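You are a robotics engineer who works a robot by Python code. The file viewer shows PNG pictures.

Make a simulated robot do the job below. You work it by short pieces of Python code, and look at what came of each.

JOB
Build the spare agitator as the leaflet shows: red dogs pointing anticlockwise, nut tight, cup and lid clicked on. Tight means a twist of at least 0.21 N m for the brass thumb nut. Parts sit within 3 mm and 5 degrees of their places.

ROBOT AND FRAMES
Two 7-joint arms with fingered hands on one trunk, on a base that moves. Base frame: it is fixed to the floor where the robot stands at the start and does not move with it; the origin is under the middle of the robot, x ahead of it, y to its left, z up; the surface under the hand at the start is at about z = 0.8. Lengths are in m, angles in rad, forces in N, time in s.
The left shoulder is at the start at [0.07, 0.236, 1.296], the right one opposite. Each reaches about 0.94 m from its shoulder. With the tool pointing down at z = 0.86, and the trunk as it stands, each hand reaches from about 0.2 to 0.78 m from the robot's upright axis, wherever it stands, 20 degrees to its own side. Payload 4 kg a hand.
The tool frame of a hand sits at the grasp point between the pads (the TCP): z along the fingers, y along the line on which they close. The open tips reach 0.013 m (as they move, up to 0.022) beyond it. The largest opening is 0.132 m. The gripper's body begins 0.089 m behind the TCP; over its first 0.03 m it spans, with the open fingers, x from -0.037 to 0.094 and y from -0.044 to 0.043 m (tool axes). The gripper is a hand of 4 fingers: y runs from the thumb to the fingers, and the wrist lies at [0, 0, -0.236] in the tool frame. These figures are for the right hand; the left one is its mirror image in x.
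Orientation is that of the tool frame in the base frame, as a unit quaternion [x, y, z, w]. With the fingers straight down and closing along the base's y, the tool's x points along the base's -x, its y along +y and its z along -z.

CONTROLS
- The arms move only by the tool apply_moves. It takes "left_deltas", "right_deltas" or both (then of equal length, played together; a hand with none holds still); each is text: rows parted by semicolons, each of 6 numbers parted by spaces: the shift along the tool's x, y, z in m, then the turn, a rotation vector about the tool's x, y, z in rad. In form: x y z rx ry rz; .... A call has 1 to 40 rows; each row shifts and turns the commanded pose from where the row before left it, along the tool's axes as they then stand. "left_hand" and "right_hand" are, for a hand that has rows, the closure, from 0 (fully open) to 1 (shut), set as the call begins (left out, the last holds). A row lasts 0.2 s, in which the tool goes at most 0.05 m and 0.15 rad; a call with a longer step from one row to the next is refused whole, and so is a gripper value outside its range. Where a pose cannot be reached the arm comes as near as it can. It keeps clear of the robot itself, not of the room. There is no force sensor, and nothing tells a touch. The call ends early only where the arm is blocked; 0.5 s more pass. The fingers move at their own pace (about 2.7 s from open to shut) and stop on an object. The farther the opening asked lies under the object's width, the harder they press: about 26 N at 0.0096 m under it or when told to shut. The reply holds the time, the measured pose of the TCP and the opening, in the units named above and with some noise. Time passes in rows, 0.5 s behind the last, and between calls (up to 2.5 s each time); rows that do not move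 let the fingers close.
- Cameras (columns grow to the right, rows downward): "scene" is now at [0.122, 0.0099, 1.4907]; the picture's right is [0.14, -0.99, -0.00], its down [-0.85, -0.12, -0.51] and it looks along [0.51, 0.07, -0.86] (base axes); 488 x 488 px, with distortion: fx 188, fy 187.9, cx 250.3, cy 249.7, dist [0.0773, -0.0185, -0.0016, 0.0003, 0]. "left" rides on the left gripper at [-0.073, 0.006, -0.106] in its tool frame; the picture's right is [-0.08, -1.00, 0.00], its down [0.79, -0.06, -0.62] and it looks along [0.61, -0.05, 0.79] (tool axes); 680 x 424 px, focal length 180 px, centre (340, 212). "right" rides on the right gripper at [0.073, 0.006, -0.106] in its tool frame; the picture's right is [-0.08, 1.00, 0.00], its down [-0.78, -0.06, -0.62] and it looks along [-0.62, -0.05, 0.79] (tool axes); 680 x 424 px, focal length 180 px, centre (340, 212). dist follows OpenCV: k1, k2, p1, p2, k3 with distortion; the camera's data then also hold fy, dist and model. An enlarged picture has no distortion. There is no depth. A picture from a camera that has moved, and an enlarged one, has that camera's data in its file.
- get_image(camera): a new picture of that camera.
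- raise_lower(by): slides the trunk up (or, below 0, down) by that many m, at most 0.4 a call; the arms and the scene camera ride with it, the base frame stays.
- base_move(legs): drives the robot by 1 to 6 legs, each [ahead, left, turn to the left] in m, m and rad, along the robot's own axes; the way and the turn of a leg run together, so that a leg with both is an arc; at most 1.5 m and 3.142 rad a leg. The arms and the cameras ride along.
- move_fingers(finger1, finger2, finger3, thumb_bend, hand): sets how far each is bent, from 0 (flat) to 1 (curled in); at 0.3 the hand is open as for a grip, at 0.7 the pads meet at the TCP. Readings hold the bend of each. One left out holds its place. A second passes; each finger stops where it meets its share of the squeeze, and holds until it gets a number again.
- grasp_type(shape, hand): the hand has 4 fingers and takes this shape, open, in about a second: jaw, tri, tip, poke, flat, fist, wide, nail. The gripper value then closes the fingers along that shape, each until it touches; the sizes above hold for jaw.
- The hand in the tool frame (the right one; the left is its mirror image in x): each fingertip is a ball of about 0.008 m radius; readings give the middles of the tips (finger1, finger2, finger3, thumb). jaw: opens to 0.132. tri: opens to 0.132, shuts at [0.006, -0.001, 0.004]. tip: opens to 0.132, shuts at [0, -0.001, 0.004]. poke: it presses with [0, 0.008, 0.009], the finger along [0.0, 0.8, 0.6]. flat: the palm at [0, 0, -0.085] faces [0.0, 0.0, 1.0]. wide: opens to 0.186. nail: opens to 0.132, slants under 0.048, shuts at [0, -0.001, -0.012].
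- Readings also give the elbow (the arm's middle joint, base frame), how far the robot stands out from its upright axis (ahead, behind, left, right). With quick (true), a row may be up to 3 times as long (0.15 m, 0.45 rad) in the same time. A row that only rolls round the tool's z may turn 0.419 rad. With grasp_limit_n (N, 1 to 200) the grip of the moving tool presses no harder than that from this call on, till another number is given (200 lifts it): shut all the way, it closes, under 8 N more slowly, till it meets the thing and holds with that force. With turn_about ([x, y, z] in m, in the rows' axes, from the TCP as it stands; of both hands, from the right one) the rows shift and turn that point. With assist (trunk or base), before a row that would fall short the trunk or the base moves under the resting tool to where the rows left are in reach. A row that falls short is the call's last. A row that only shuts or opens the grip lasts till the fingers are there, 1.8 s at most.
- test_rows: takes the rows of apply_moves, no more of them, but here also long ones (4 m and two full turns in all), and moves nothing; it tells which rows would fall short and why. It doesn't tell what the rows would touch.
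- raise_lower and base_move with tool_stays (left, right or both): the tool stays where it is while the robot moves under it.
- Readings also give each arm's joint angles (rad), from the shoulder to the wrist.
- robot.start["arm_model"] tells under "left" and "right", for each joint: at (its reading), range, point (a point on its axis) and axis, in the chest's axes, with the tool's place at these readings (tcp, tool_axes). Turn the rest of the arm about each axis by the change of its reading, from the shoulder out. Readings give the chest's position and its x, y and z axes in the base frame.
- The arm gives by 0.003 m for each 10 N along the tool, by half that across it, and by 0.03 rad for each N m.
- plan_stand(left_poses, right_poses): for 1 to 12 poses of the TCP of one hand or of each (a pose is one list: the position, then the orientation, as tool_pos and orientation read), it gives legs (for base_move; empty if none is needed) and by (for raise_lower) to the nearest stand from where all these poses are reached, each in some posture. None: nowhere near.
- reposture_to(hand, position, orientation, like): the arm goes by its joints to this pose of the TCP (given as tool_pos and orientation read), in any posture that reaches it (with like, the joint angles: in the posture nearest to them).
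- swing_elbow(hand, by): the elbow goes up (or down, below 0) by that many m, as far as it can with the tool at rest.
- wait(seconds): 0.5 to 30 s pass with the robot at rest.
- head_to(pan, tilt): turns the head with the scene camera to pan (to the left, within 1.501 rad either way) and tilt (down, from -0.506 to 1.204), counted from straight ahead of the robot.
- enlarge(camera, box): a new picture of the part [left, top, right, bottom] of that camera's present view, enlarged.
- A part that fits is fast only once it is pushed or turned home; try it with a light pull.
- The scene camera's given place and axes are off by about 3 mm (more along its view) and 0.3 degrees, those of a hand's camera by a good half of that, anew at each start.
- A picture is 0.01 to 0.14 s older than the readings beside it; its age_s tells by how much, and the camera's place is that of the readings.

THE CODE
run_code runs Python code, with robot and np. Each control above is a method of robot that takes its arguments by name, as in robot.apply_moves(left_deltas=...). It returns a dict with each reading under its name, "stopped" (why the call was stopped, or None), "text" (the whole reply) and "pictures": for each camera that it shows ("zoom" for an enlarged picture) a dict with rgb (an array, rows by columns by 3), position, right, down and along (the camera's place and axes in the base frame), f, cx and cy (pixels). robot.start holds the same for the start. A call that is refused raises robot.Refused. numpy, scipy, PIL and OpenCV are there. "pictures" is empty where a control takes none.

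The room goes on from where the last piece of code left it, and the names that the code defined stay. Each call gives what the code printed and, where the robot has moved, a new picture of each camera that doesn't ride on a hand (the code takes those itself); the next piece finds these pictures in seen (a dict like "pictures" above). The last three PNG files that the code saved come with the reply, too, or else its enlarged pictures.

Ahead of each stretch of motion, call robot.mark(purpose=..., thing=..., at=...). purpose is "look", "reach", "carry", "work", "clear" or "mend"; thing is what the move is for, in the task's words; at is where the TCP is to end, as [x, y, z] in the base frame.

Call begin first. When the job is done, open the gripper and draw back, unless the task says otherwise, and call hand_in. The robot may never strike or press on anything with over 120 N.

Request:
begin()

```text
The code runs in /workdir/runs/start0.
time_s: 0.0
left_tool_pos: [0.5085, 0.2586, 1.1778]
left_orientation: [0.0, 1.0, 0.0, 0.0]
left_grip_width: 0.1319
left_shape: jaw
left_bend: [0.3, 0.3, 0.3, 0.3]
left_fingertips: [[-0.0228, 0.0741, 0.0053], [-0.0001, 0.0737, 0.0053], [0.0229, 0.0744, 0.0057], [0.0004, -0.0762, 0.0041]]
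left_joint angles: [2.381, 0.703, -2.115, 1.813, -1.461, 0.578, -2.168]
left_elbow: [0.2789, 0.44, 1.4882]
right_tool_pos: [0.3913, -0.1258, 1.1616]
right_orientation: [0.0, 1.0, 0.0, -0.001]
right_grip_width: 0.1319
right_shape: jaw
right_bend: [0.3, 0.3, 0.3, 0.3]
right_fingertips: [[0.0227, 0.0741, 0.0048], [-0.0003, 0.0742, 0.0045], [-0.023, 0.0741, 0.0049], [0.0005, -0.0749, 0.0039]]
right_joint angles: [2.213, 0.611, -1.672, 2.225, -1.459, 0.578, 1.621]
right_elbow: [0.3152, -0.4125, 1.4743]
trunk travel left (down, up): [-0.775, 0.165]
robot x, y, heading: [0.003, 0.0008, 0.001]
stands out: [0.609, 0.288, 0.522, 0.476]
chest position: [0.0044, 0.0013, 1.2962]
chest axes: [[1.0, 0.0, -0.0033], [0.0, 1.0, -0.0004], [0.0033, 0.0004, 1.0]]
head pan, tilt: [0.138, 1.03]
at 0 s; pictures: scene
```

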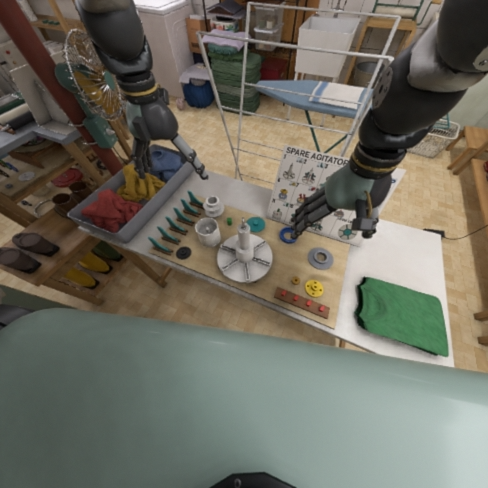

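```python
import json
from PIL import Image
print(robot.start.keys())
for k,v in robot.start.items():
    if k not in('pictures','text'): print(k,v)
for k,v in robot.start['pictures'].items():
    print(k,{a:b for a,b in v.items() if a!='rgb'})
def save(p,name,scale=1):
    im=Image.fromarray(p['rgb'])
    if scale!=1: im=im.resize((int(im.width*scale),int(im.height*scale)),Image.LANCZOS)
    im.save(name)
r=robot.enlarge(camera='scene',box=[135,135,375,345]); z=r['pictures']['zoom']; print({a:b for a,b in z.items() if a!='rgb'}, z['rgb'].shape); save(z,'a.png')
r=robot.get_image(camera='left'); save(r['pictures']['left'],'b.png',2)
r=robot.get_image(camera='right'); save(r['pictures']['right'],'c.png',2)
```

```text
dict_keys(['stopped', 'text', 'time_s', 'left_tool_pos', 'left_orientation', 'left_grip_width', 'left_shape', 'left_bend', 'left_fingertips', 'left_joint angles', 'left_elbow', 'right_tool_pos', 'right_orientation', 'right_grip_width', 'right_shape', 'right_bend', 'right_fingertips', 'right_joint angles', 'right_elbow', 'trunk travel left (down, up)', 'robot x, y, heading', 'stands out', 'chest position', 'chest axes', 'head pan, tilt', 'pictures', 'arm_model'])
stopped None
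time_s 0.0
left_tool_pos [0.5085, 0.2586, 1.1778]
left_orientation [0.0, 1.0, 0.0, 0.0]
left_grip_width 0.1319
left_shape jaw
left_bend [0.3, 0.3, 0.3, 0.3]
left_fingertips [[-0.0228, 0.0741, 0.0053], [-0.0001, 0.0737, 0.0053], [0.0229, 0.0744, 0.0057], [0.0004, -0.0762, 0.0041]]
left_joint angles [2.381, 0.703, -2.115, 1.813, -1.461, 0.578, -2.168]
left_elbow [0.2789, 0.44, 1.4882]
right_tool_pos [0.3913, -0.1258, 1.1616]
right_orientation [0.0, 1.0, 0.0, -0.001]
right_grip_width 0.1319
right_shape jaw
right_bend [0.3, 0.3, 0.3, 0.3]
right_fingertips [[0.0227, 0.0741, 0.0048], [-0.0003, 0.0742, 0.0045], [-0.023, 0.0741, 0.0049], [0.0005, -0.0749, 0.0039]]
right_joint angles [2.213, 0.611, -1.672, 2.225, -1.459, 0.578, 1.621]
right_elbow [0.3152, -0.4125, 1.4743]
trunk travel left (down, up) [-0.775, 0.165]
robot x, y, heading [0.003, 0.0008, 0.001]
stands out [0.609, 0.288, 0.522, 0.476]
chest position [0.0044, 0.0013, 1.2962]
chest axes [[1.0, 0.0, -0.0033], [0.0, 1.0, -0.0004], [0.0033, 0.0004, 1.0]]
head pan, tilt [0.138, 1.03]
arm_model {'left': {'at': [2.3815, 0.70302, -2.11499, 1.81322, -1.46171, 0.57718, -2.16752], 'range': [[-1.15192, 2.96706], [-0.40143, 2.56563], [-2.56563, 2.56563], [0.03491, 2.51327], [-1.46608, 1.46608], [-2.00713, 2.00713], [-3.00197, 3.00197]], 'point': [[0.0658, 0.1618, 0.0006], [0.0658, 0.235, 0.0006], [0.1204, 0.3024, 0.0584], [0.2715, 0.439, 0.1948], [0.4635, 0.2328, 0.1873], [0.4993, 0.2569, 0.1218], [0.4996, 0.2569, 0.0668]], 'axis': [[0.0, -1.0, -0.0004], [-0.727, -0.0003, 0.6866], [-0.5238, -0.6463, -0.5549], [0.3922, 0.3953, -0.8306], [-0.6901, -0.4706, -0.5498], [-0.5619, 0.8272, -0.0028], [-0.0056, -0.0005, 1.0]], 'slides': [False, False, False, False, False, False, False], 'tcp': [0.5007, 0.257, -0.1146], 'tool_axes': [[-1.0,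 0.0, -0.0056], [0.0, 1.0, 0.0005], [0.0056, 0.0005, -1.0]]}, 'right': {'at': [2.21325, 0.60999, -1.67237, 2.22582, -1.45944, 0.5777, 1.62141], 'range': [[-1.15192, 2.96706], [-0.40143, 2.56563], [-2.56563, 2.56563], [0.03491, 2.51327], [-1.46608, 1.46608], [-2.00713, 2.00713], [-3.00197, 3.00197]], 'point': [[0.0658, -0.1627, 0.0004], [0.0658, -0.236, 0.0004], [0.134, -0.2957, 0.0518], [0.3093, -0.4095, 0.1799], [0.3385, -0.1292, 0.1713], [0.3817, -0.127, 0.1058], [0.382, -0.1269, 0.0508]], 'axis': [[0.0, -1.0, -0.0004], [0.6018, 0.0003, -0.7986], [0.6546, -0.5731, 0.493], [-0.5523, 0.0829, 0.8295], [0.8336, 0.0421, 0.5508], [-0.0508, 0.9987, 0.0005], [0.0055, 0.0008, -1.0]], 'slides': [False, False, False, False, False, False, False], 'tcp': [0.383, -0.1268, -0.1305], 'tool_axes': [[-1.0, -0.0002, -0.0055], [-0.0002, 1.0, 0.0008], [0.0055, 0.0008, -1.0]]}}
scene {'position': array([0.122 , 0.0099, 1.4907]), 'right': array([ 1.380e-01, -9.904e-01, -1.000e-04]), 'down': array([-0.8511, -0.1186, -0.5115]), 'along': array([ 0.5066,  0.0707, -0.8593]), 'f': 188.0, 'cx': 250.3, 'cy': 249.7, 'fy': 187.9, 'dist': array([ 0.0773, -0.0185, -0.0016,  0.0003,  0.    ]), 'model': 'radial', 'age_s': 0.112}
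right {'position': array([ 0.3177, -0.1202,  1.2679]), 'right': array([ 7.810e-02,  9.969e-01, -3.000e-04]), 'down': array([ 0.7856, -0.0614,  0.6158]), 'along': array([ 0.6138, -0.0483, -0.788 ]), 'f': 179.5, 'cx': 340.0, 'cy': 212.0, 'age_s': 0.116}
left {'position': array([0.5819, 0.2635, 1.284 ]), 'right': array([ 7.71e-02, -9.97e-01, -4.00e-04]), 'down': array([-0.7837, -0.0609,  0.6182]), 'along': array([-0.6163, -0.0474, -0.7861]), 'f': 179.5, 'cx': 340.0, 'cy': 212.0, 'age_s': 0.116}
{'position': array([0.122 , 0.0099, 1.4907]), 'right': array([ 1.380e-01, -9.904e-01, -1.000e-04]), 'down': array([-0.8511, -0.1186, -0.5115]), 'along': array([ 0.5066,  0.0707, -0.8593]), 'f': 392.7, 'cx': 234.8, 'cy': 262.5, 'age_s': 0.112} (488, 488, 3)
at 0 s; pictures: a.png, b.png, c.png
```

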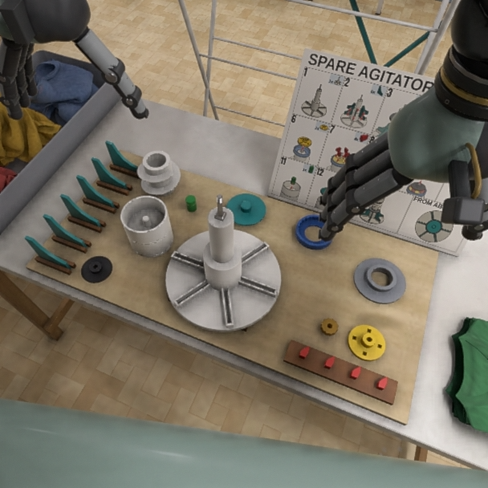

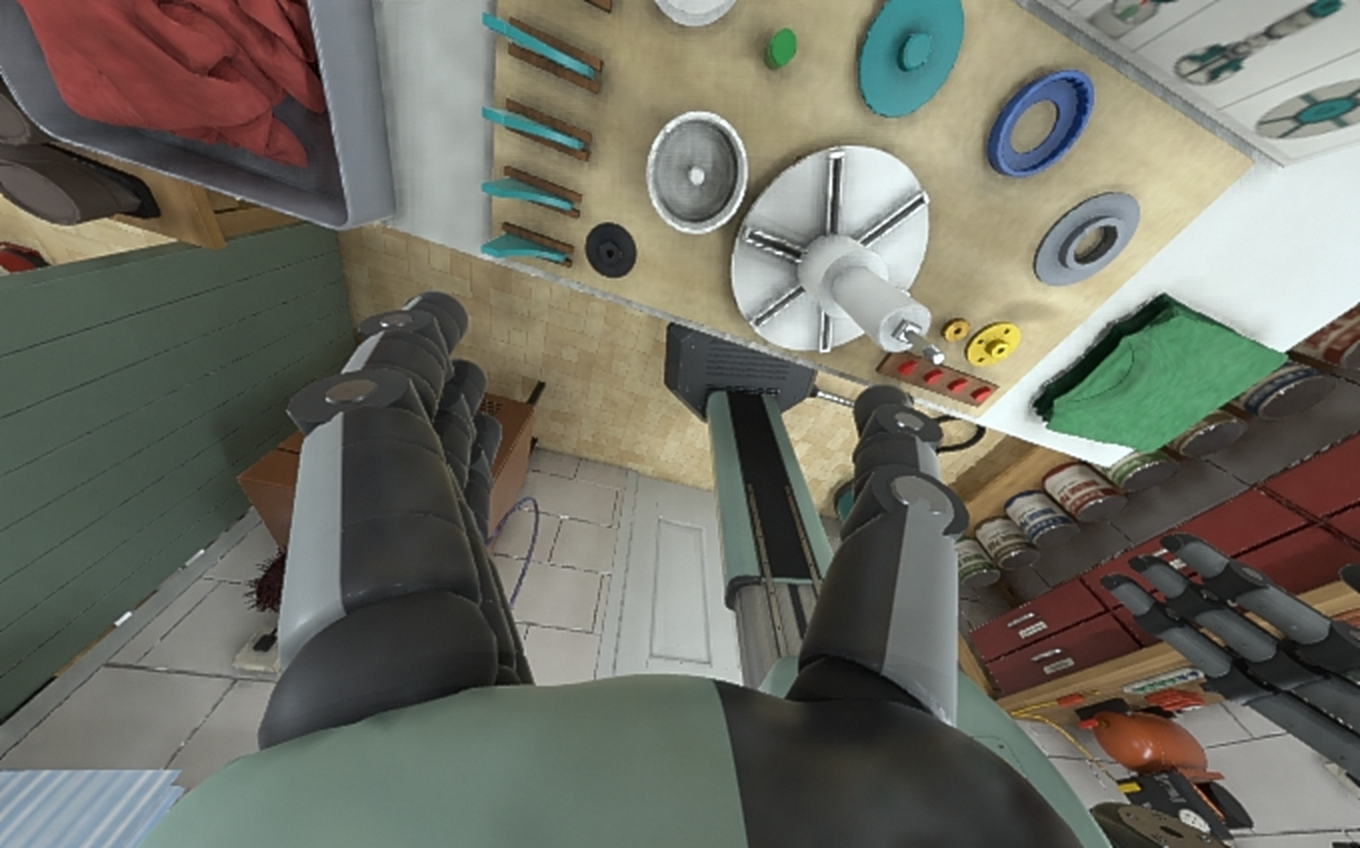

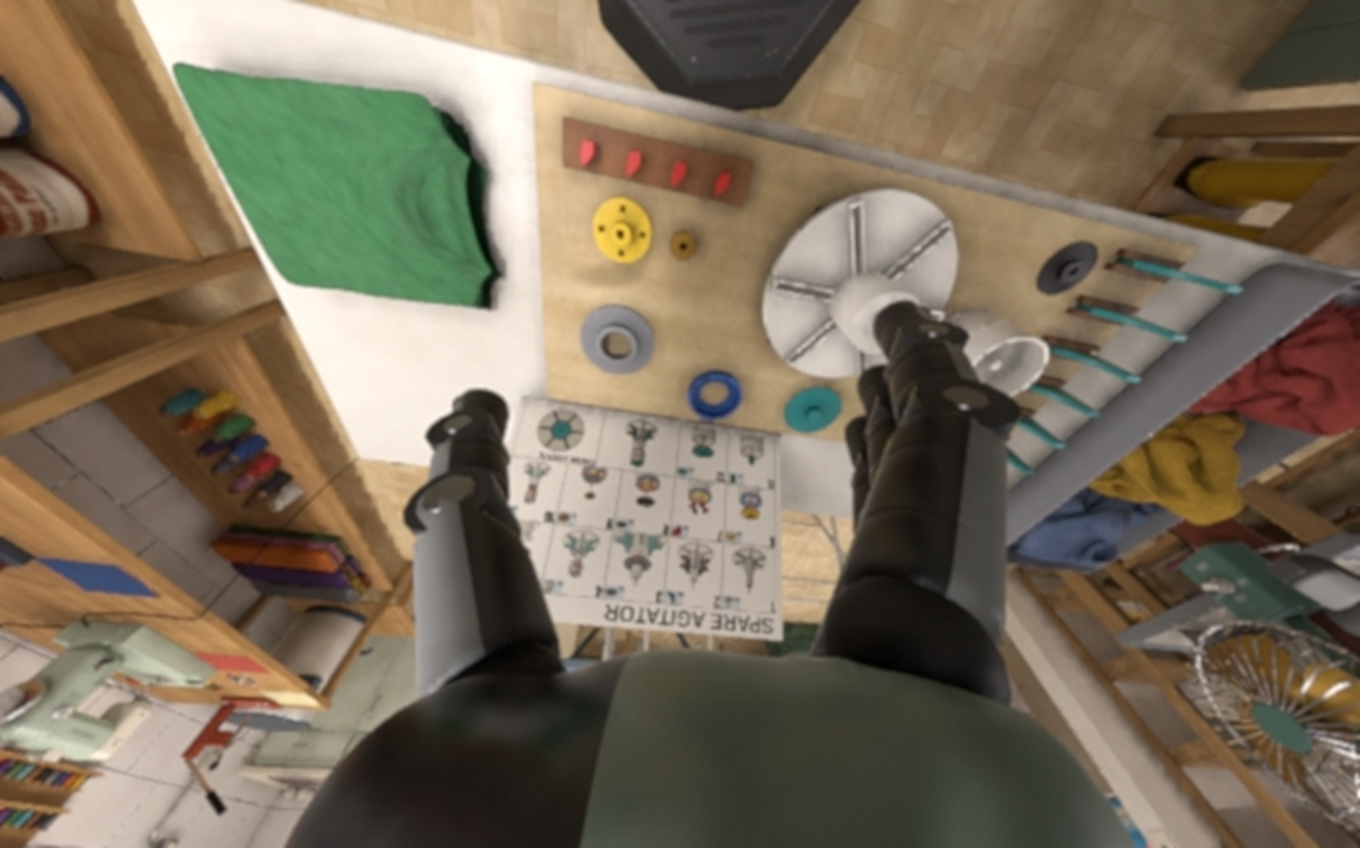

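```python
def zoom(cam,box,name=None,scale=1,rot=0):
    r=robot.enlarge(camera=cam,box=[int(round(b)) for b in box]); z=r['pictures']['zoom']
    if name:
        im=Image.fromarray(z['rgb'])
        if scale!=1: im=im.resize((int(im.width*scale),int(im.height*scale)),Image.LANCZOS)
        if rot: im=im.rotate(rot,expand=True)
        im.save(name)
    return z
z=zoom('right',[250,190,400,325],'a.png',2,180); print(z['rgb'].shape,z['f'])
z=zoom('scene',[265,140,325,200],'b.png',2); print(z['f'])
z=zoom('scene',[260,180,320,240],'c.png',2)
```

```text
(424, 680, 3) 563.9
1550.8
at 0 s; pictures: a.png, b.png, c.png
```

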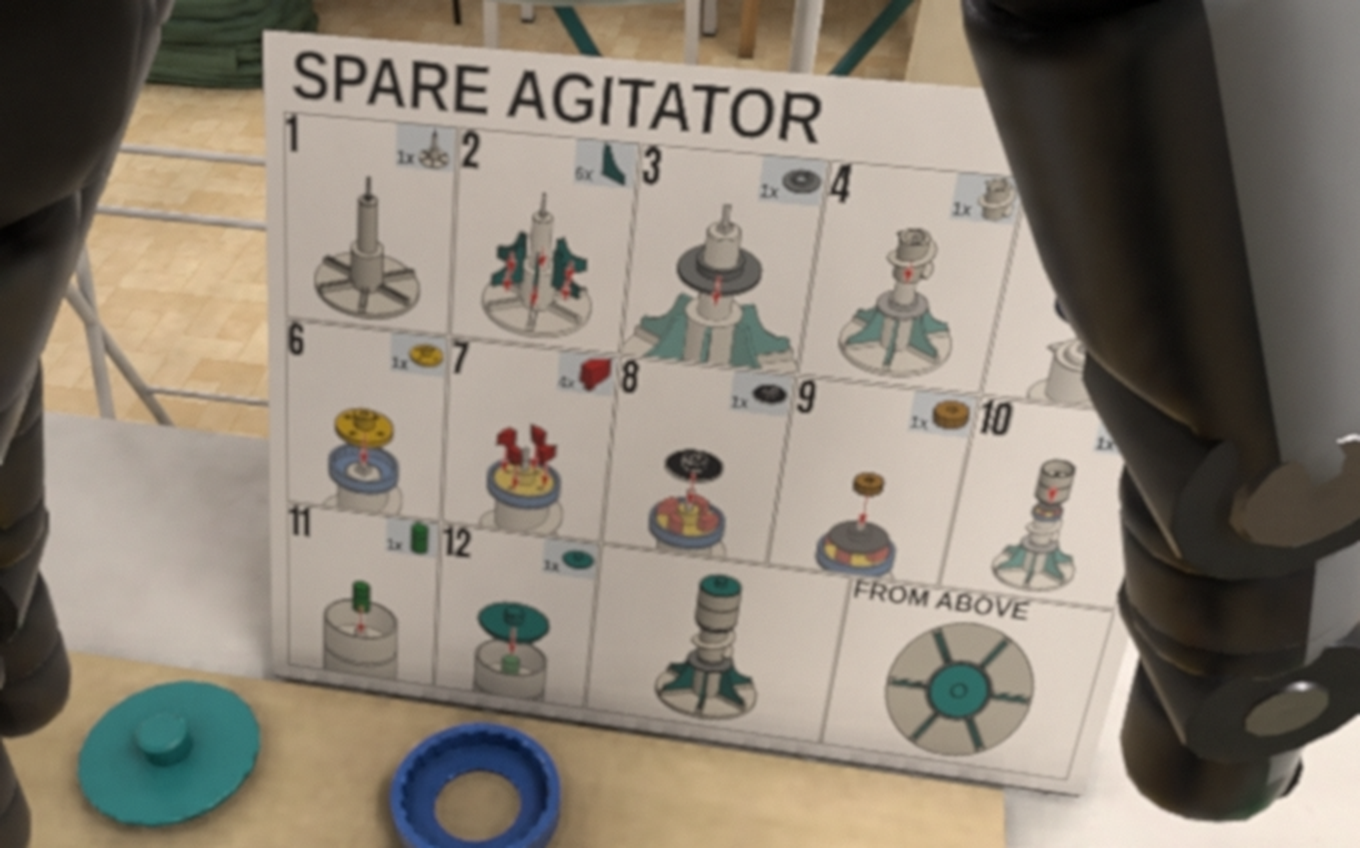

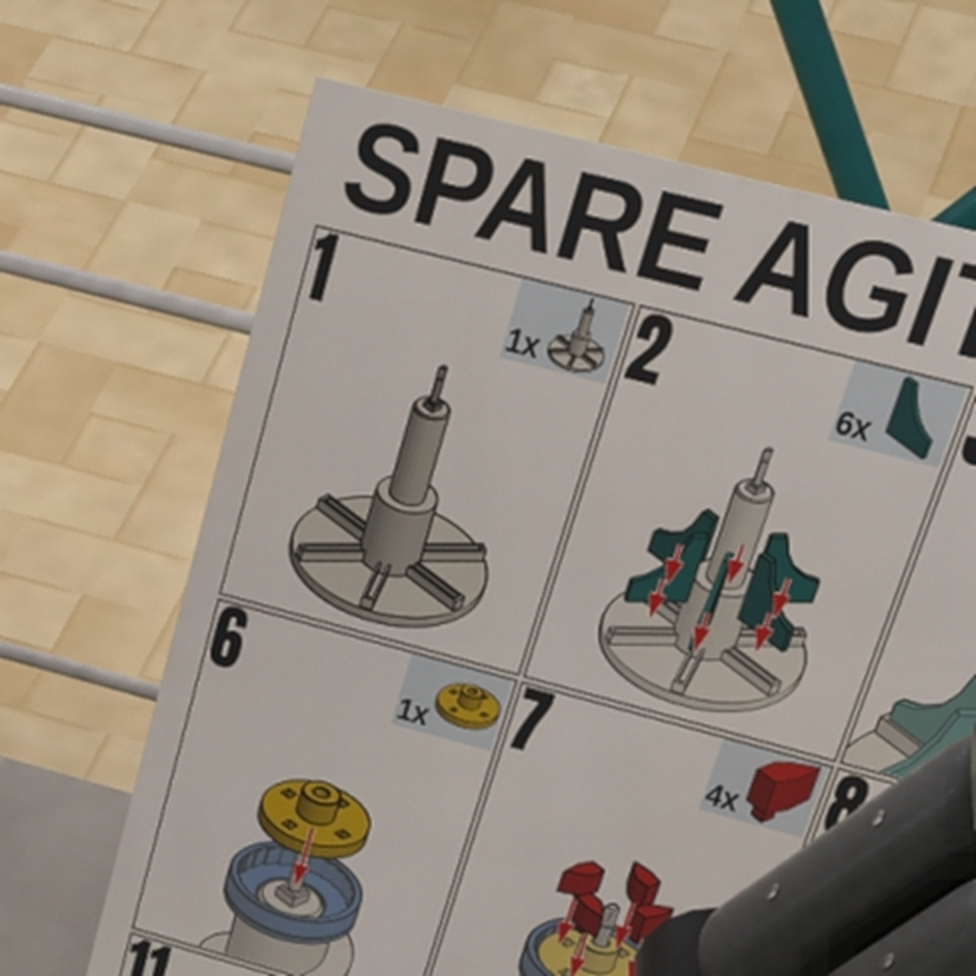

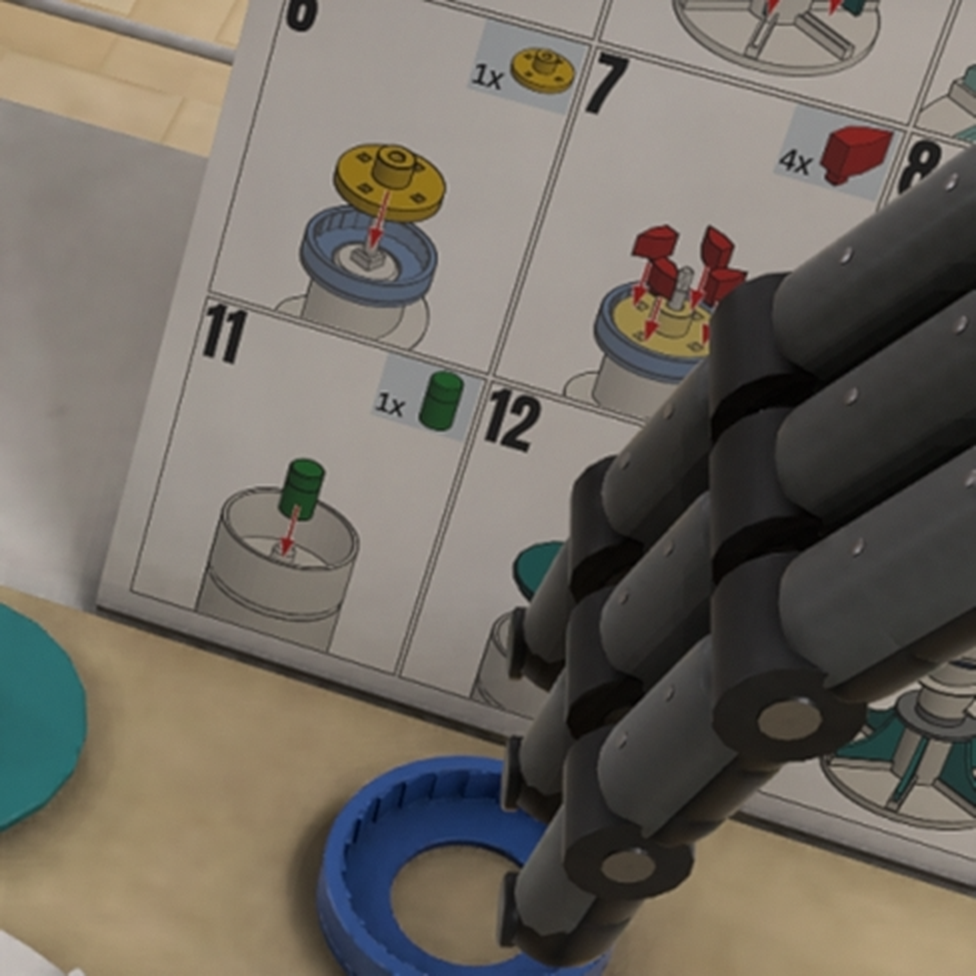

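```python
# right cam: map from zoom picture to native
def zr(x,y):
    # from a.png (rot 180, 2x) to native
    u=(1360-x)/2; v=(848-y)/2
    return (340+ (u-z0['cx'])/z0['f']*179.5, 212+(v-z0['cy'])/z0['f']*179.5)
z0=zoom('right',[250,190,400,325])
for n,(a,b) in {'a':((620,130),(1100,410)),'b':((280,320),(780,570)),'c':((620,360),(1120,620))}.items():
    p=zr(*a);q=zr(*b)
    z=zoom('right',[min(p[0],q[0]),min(p[1],q[1]),max(p[0],q[0]),max(p[1],q[1])],n+'.png',2,180); print(z['f'])
```

```text
1585.5
1526.0
1526.0
at 0 s; pictures: a.png, b.png, c.png
```

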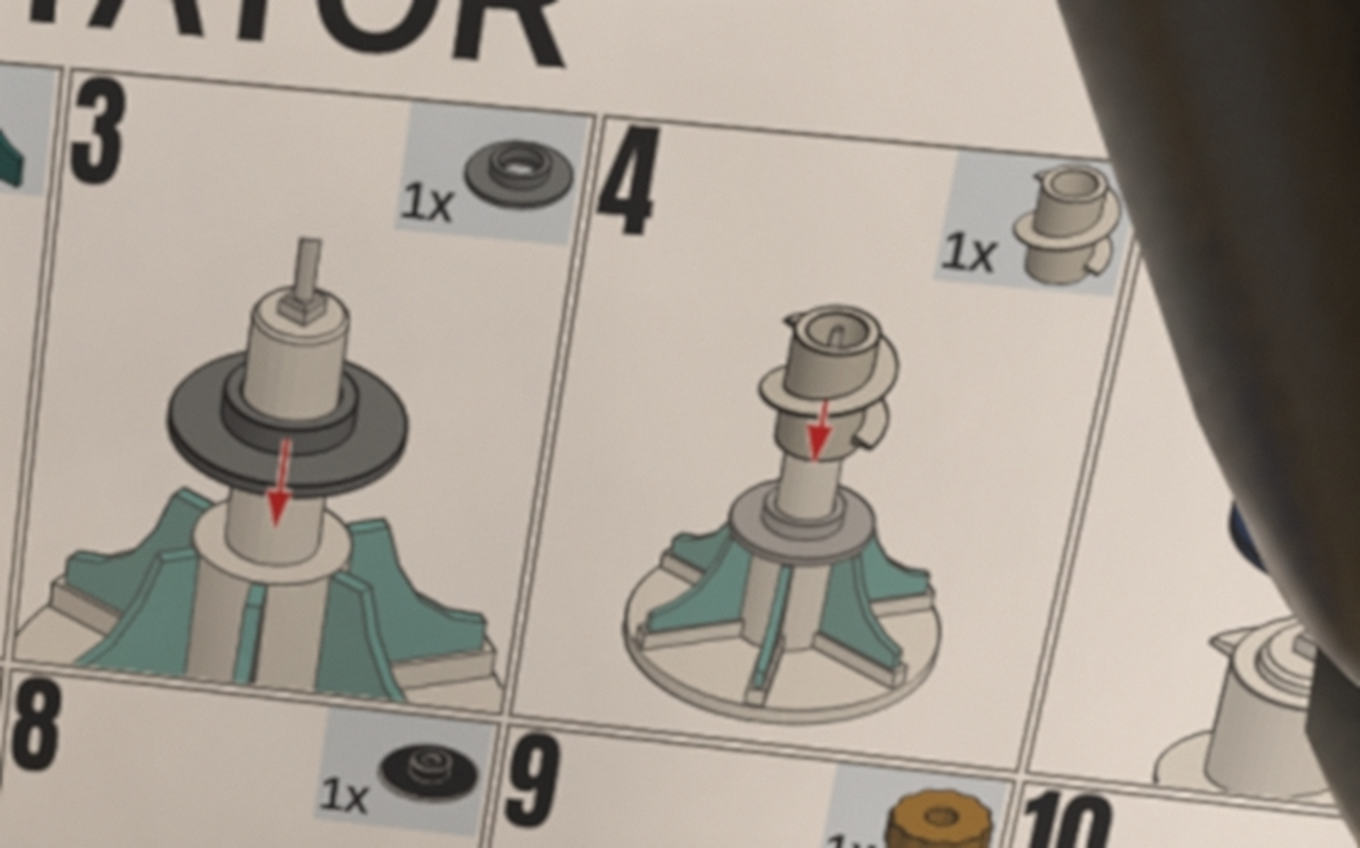

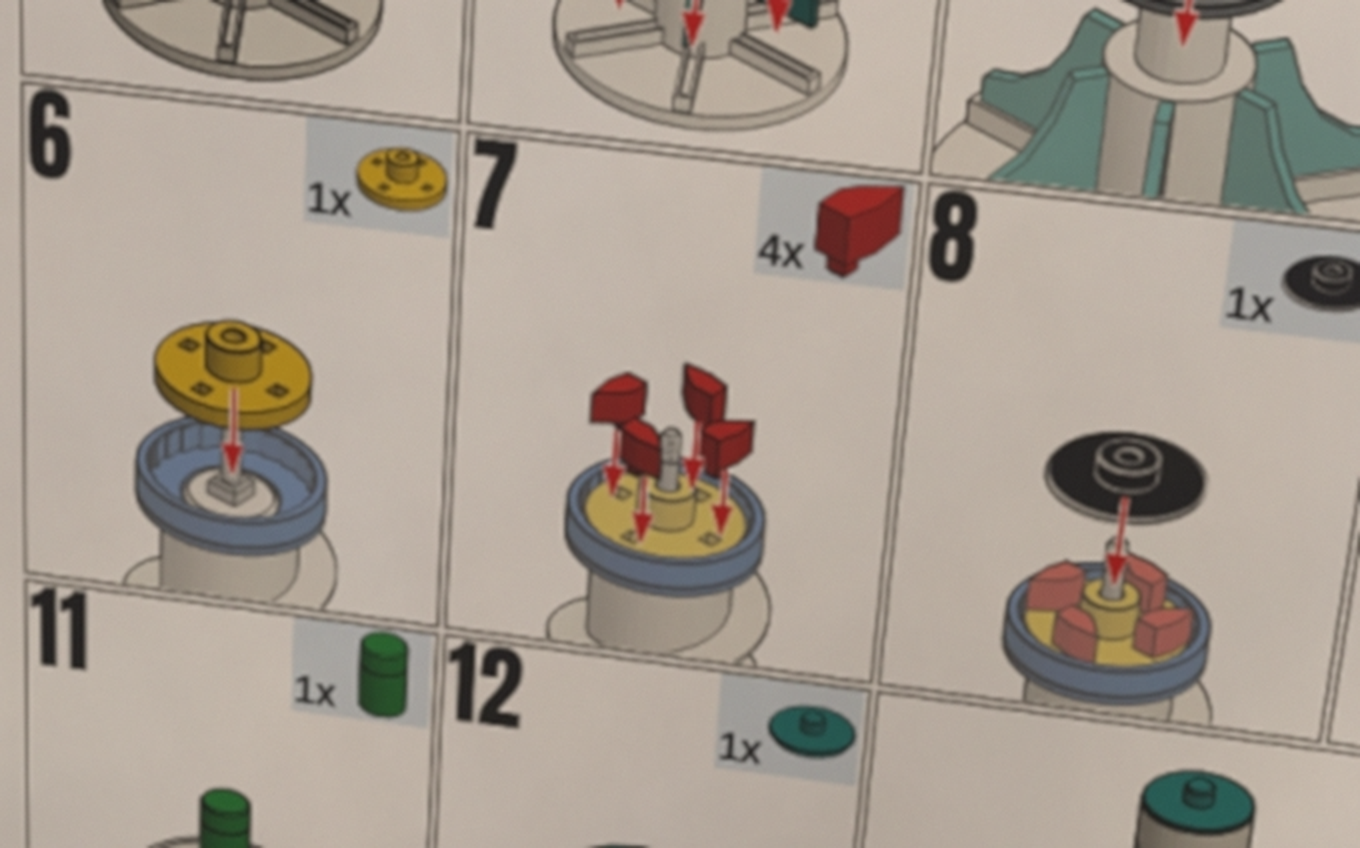

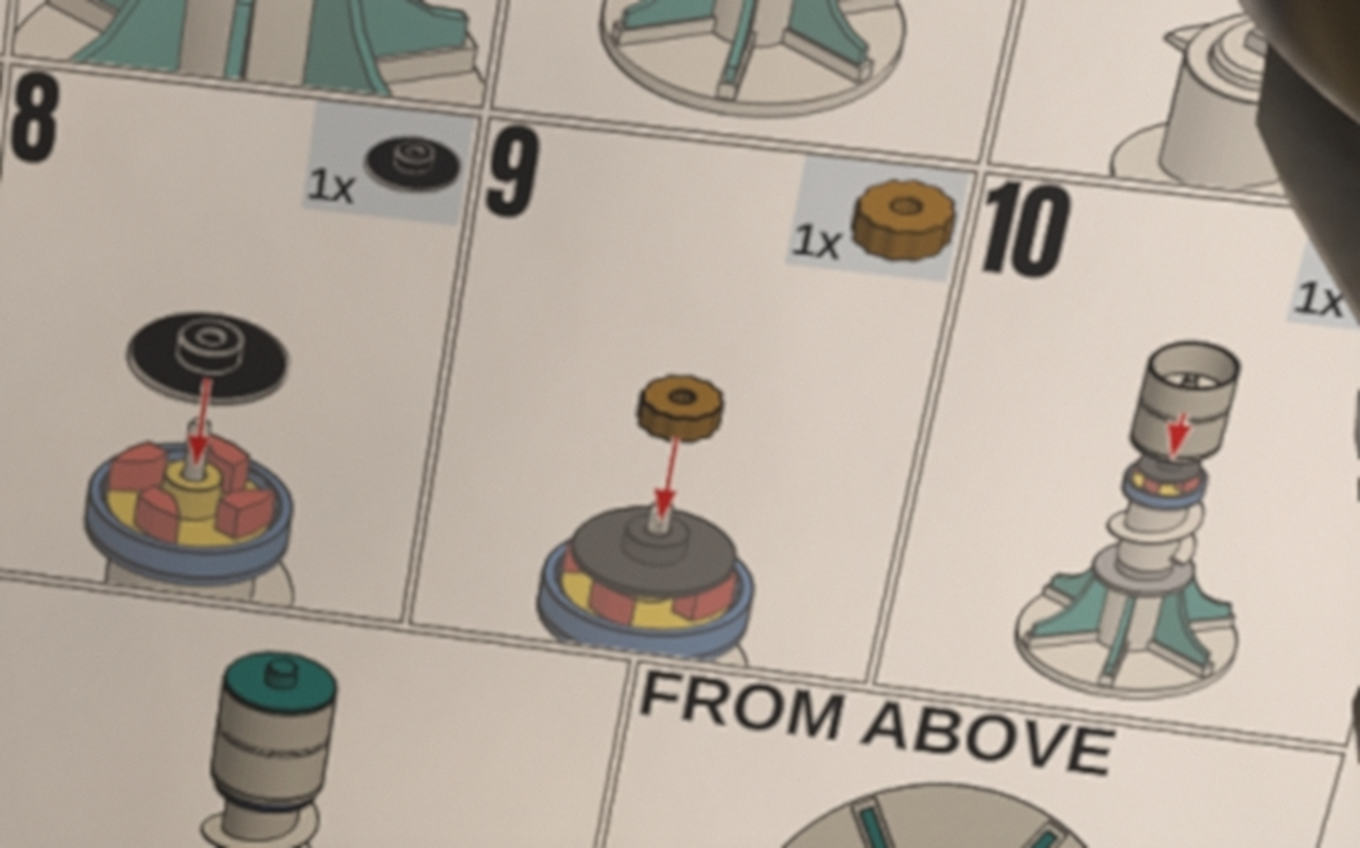

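```python
zoom('scene',[145,180,235,270],'a.png',2)
zoom('scene',[205,205,285,285],'b.png',2)
zoom('scene',[265,240,345,320],'c.png',2)
```

```text
at 0 s; pictures: a.png, b.png, c.png
```

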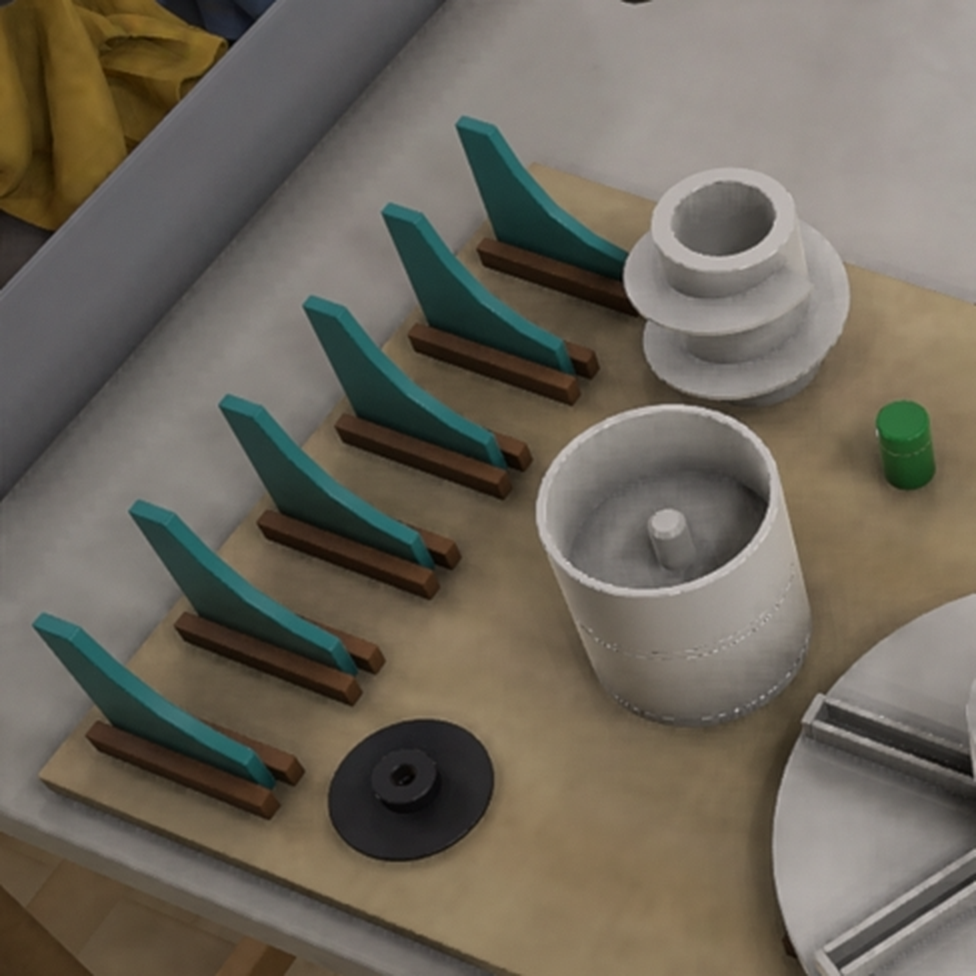

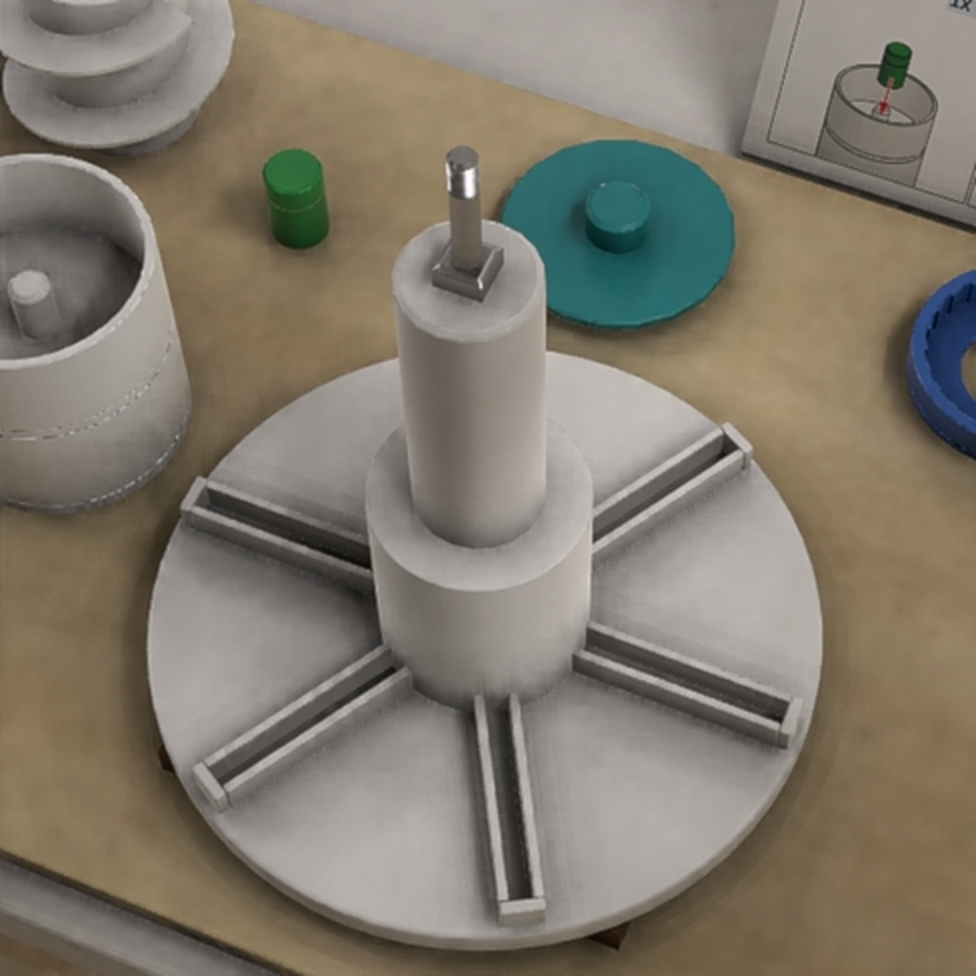

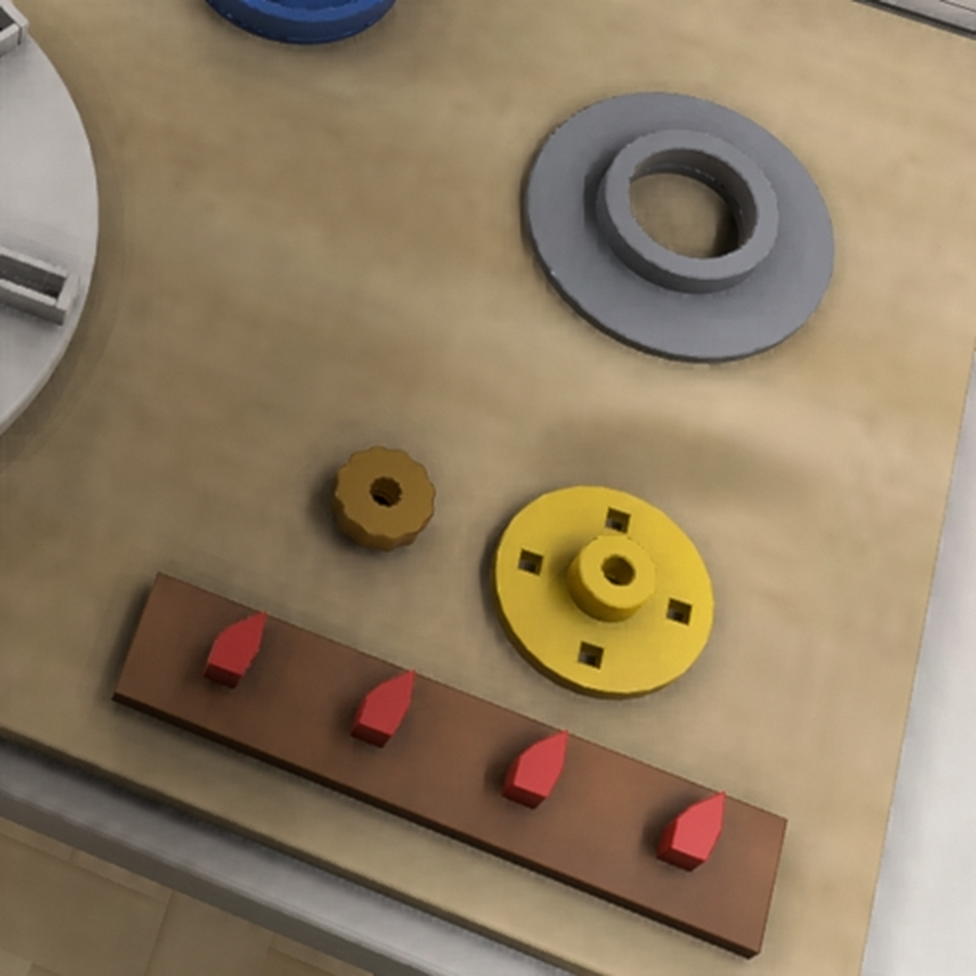

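```python
lib = r'''
import numpy as np, cv2, pickle
from PIL import Image, ImageDraw
from scipy.spatial.transform import Rotation as Rot
from scipy.optimize import least_squares
from scipy import ndimage as ndi
def camR(p): 
    R=np.array([p['right'],p['down'],p['along']],float).T
    u,_,vt=np.linalg.svd(R); return u@vt
def proj(p,X):
    X=np.atleast_2d(np.asarray(X,float)); q=(X-p['position'])@camR(p)
    x=q[:,0]/q[:,2]; y=q[:,1]/q[:,2]
    if p.get('dist') is not None:
        k1,k2,p1,p2,k3=p['dist']; r2=x*x+y*y; d=1+k1*r2+k2*r2*r2+k3*r2**3
        x,y=x*d+2*p1*x*y+p2*(r2+2*x*x), y*d+p1*(r2+2*y*y)+2*p2*x*y
    return np.stack([p['cx']+p['f']*x,p['cy']+p.get('fy',p['f'])*y],1)
def ray(p,uv):
    d=camR(p)@np.array([(uv[0]-p['cx'])/p['f'],(uv[1]-p['cy'])/p['f'],1.0]); return d/np.linalg.norm(d)
def onz(p,uv,z):
    d=ray(p,uv); return p['position']+d*(z-p['position'][2])/d[2]
def tri(obs):
    A=np.zeros((3,3));b=np.zeros(3)
    for p,uv in obs:
        d=ray(p,uv); M=np.eye(3)-np.outer(d,d); A+=M;b+=M@p['position']
    X=np.linalg.solve(A,b)
    return X,[float(np.linalg.norm(np.cross(X-p['position'],ray(p,uv)))) for p,uv in obs]
def circ(c,r,n=72,a0=0,a1=2*np.pi):
    a=np.linspace(a0,a1,n); return np.asarray(c)+r*np.stack([np.cos(a),np.sin(a),0*a],1)
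def show(p,name,scale=2,curves=(),pts=(),grid=0,gamma=1.0,crop=None,rot=0):
    rgb=p['rgb']
    if gamma!=1: rgb=(255*(rgb/255.)**gamma).astype(np.uint8)
    im=Image.fromarray(rgb); im=im.resize((int(im.width*scale),int(im.height*scale)),Image.BICUBIC)
    d=ImageDraw.Draw(im)
    cols=[(255,0,255),(0,255,0),(255,128,0),(0,200,255),(255,255,0),(255,0,0)]
    for i,c in enumerate(curves):
        uv=(proj(p,c)+OFF)*scale
        d.line([tuple(x) for x in uv],fill=cols[i%6],width=1)
    for i,c in enumerate(pts):
        u,v=(proj(p,c)[0]+OFF)*scale
        d.line([(u-6,v),(u+6,v)],fill=cols[i%6]);d.line([(u,v-6),(u,v+6)],fill=cols[i%6])
    if grid:
        for x in range(0,im.width,grid):
            d.line([(x,0),(x,8)],fill=(255,255,0)); d.text((x+2,8),str(x),fill=(255,255,0))
        for y in range(0,im.height,grid):
            d.line([(0,y),(8,y)],fill=(255,255,0)); d.text((10,y),str(y),fill=(255,255,0))
    if crop: im=im.crop(crop)
    if rot: im=im.rotate(rot,expand=True)
    if name: im.save(name)
    return im
OFF=0.0
def montage(ims,name,cols=2):
    w=max(i.width for i in ims);h=max(i.height for i in ims);rows=(len(ims)+cols-1)//cols
    M=Image.new('RGB',(w*cols,h*rows))
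    for k,i in enumerate(ims): M.paste(i,((k%cols)*w,(k//cols)*h))
    M.save(name)
'''
open('lib.py','w').write(lib); exec(lib)
def look(cam,X,half,base=None):
    """enlarge round 3D point X; half = half-size in m"""
    if base is None: base=robot.get_image(camera=cam)['pictures'][cam]
    uv=proj(base,X)[0]; dist=(np.asarray(X)-base['position'])@camR(base)[:,2]
    h=half/dist*base['f']; H,W=base['rgb'].shape[:2]
    hw=h*W/H
    box=[uv[0]-hw,uv[1]-h,uv[0]+hw,uv[1]+h]
    if box[0]<0: box[2]-=box[0]; box[0]=0
    if box[1]<0: box[3]-=box[1]; box[1]=0
    if box[2]>W: box[0]-=box[2]-W; box[2]=W
    if box[3]>H: box[1]-=box[3]-H; box[3]=H
    box=[max(0,box[0]),max(0,box[1]),min(W,box[2]),min(H,box[3])]
    z=robot.enlarge(camera=cam,box=[int(round(b)) for b in box])['pictures']['zoom']; z['cam']=cam
    return z
B={c:robot.get_image(camera=c)['pictures'][c] for c in('scene','left','right')}
zs=zoom('scene',[205,205,285,285]); 
print(onz(zs,(243,325),0.83))
c=onz(zs,(243,325),0.83)
zl=look('left',c,0.13,B['left']); zr_=look('right',c,0.13,B['right'])
show(zs,'a.png',2,grid=100);show(zl,'b.png',2,grid=100);show(zr_,'c.png',2,grid=100)
for z in (zs,zl,zr_): print({a:b for a,b in z.items() if a!='rgb'})
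```

```text
[0.46885334 0.08011573 0.83      ]
{'position': array([0.122 , 0.0099, 1.4907]), 'right': array([ 1.380e-01, -9.904e-01, -1.000e-04]), 'down': array([-0.8511, -0.1186, -0.5115]), 'along': array([ 0.5066,  0.0707, -0.8593]), 'f': 1150.2, 'cx': 276.2, 'cy': 272.1, 'age_s': 0.112}
{'position': array([0.5819, 0.2635, 1.284 ]), 'right': array([ 7.71e-02, -9.97e-01, -4.00e-04]), 'down': array([-0.7837, -0.0609,  0.6182]), 'along': array([-0.6163, -0.0474, -0.7861]), 'f': 709.8, 'cx': 55.3, 'cy': 506.5, 'age_s': 0.116, 'cam': 'left'}
{'position': array([ 0.3177, -0.1202,  1.2679]), 'right': array([ 7.810e-02,  9.969e-01, -3.000e-04]), 'down': array([ 0.7856, -0.0614,  0.6158]), 'along': array([ 0.6138, -0.0483, -0.788 ]), 'f': 697.6, 'cx': -3.9, 'cy': 478.2, 'age_s': 0.116, 'cam': 'right'}
at 0 s; pictures: a.png, b.png, c.png
```

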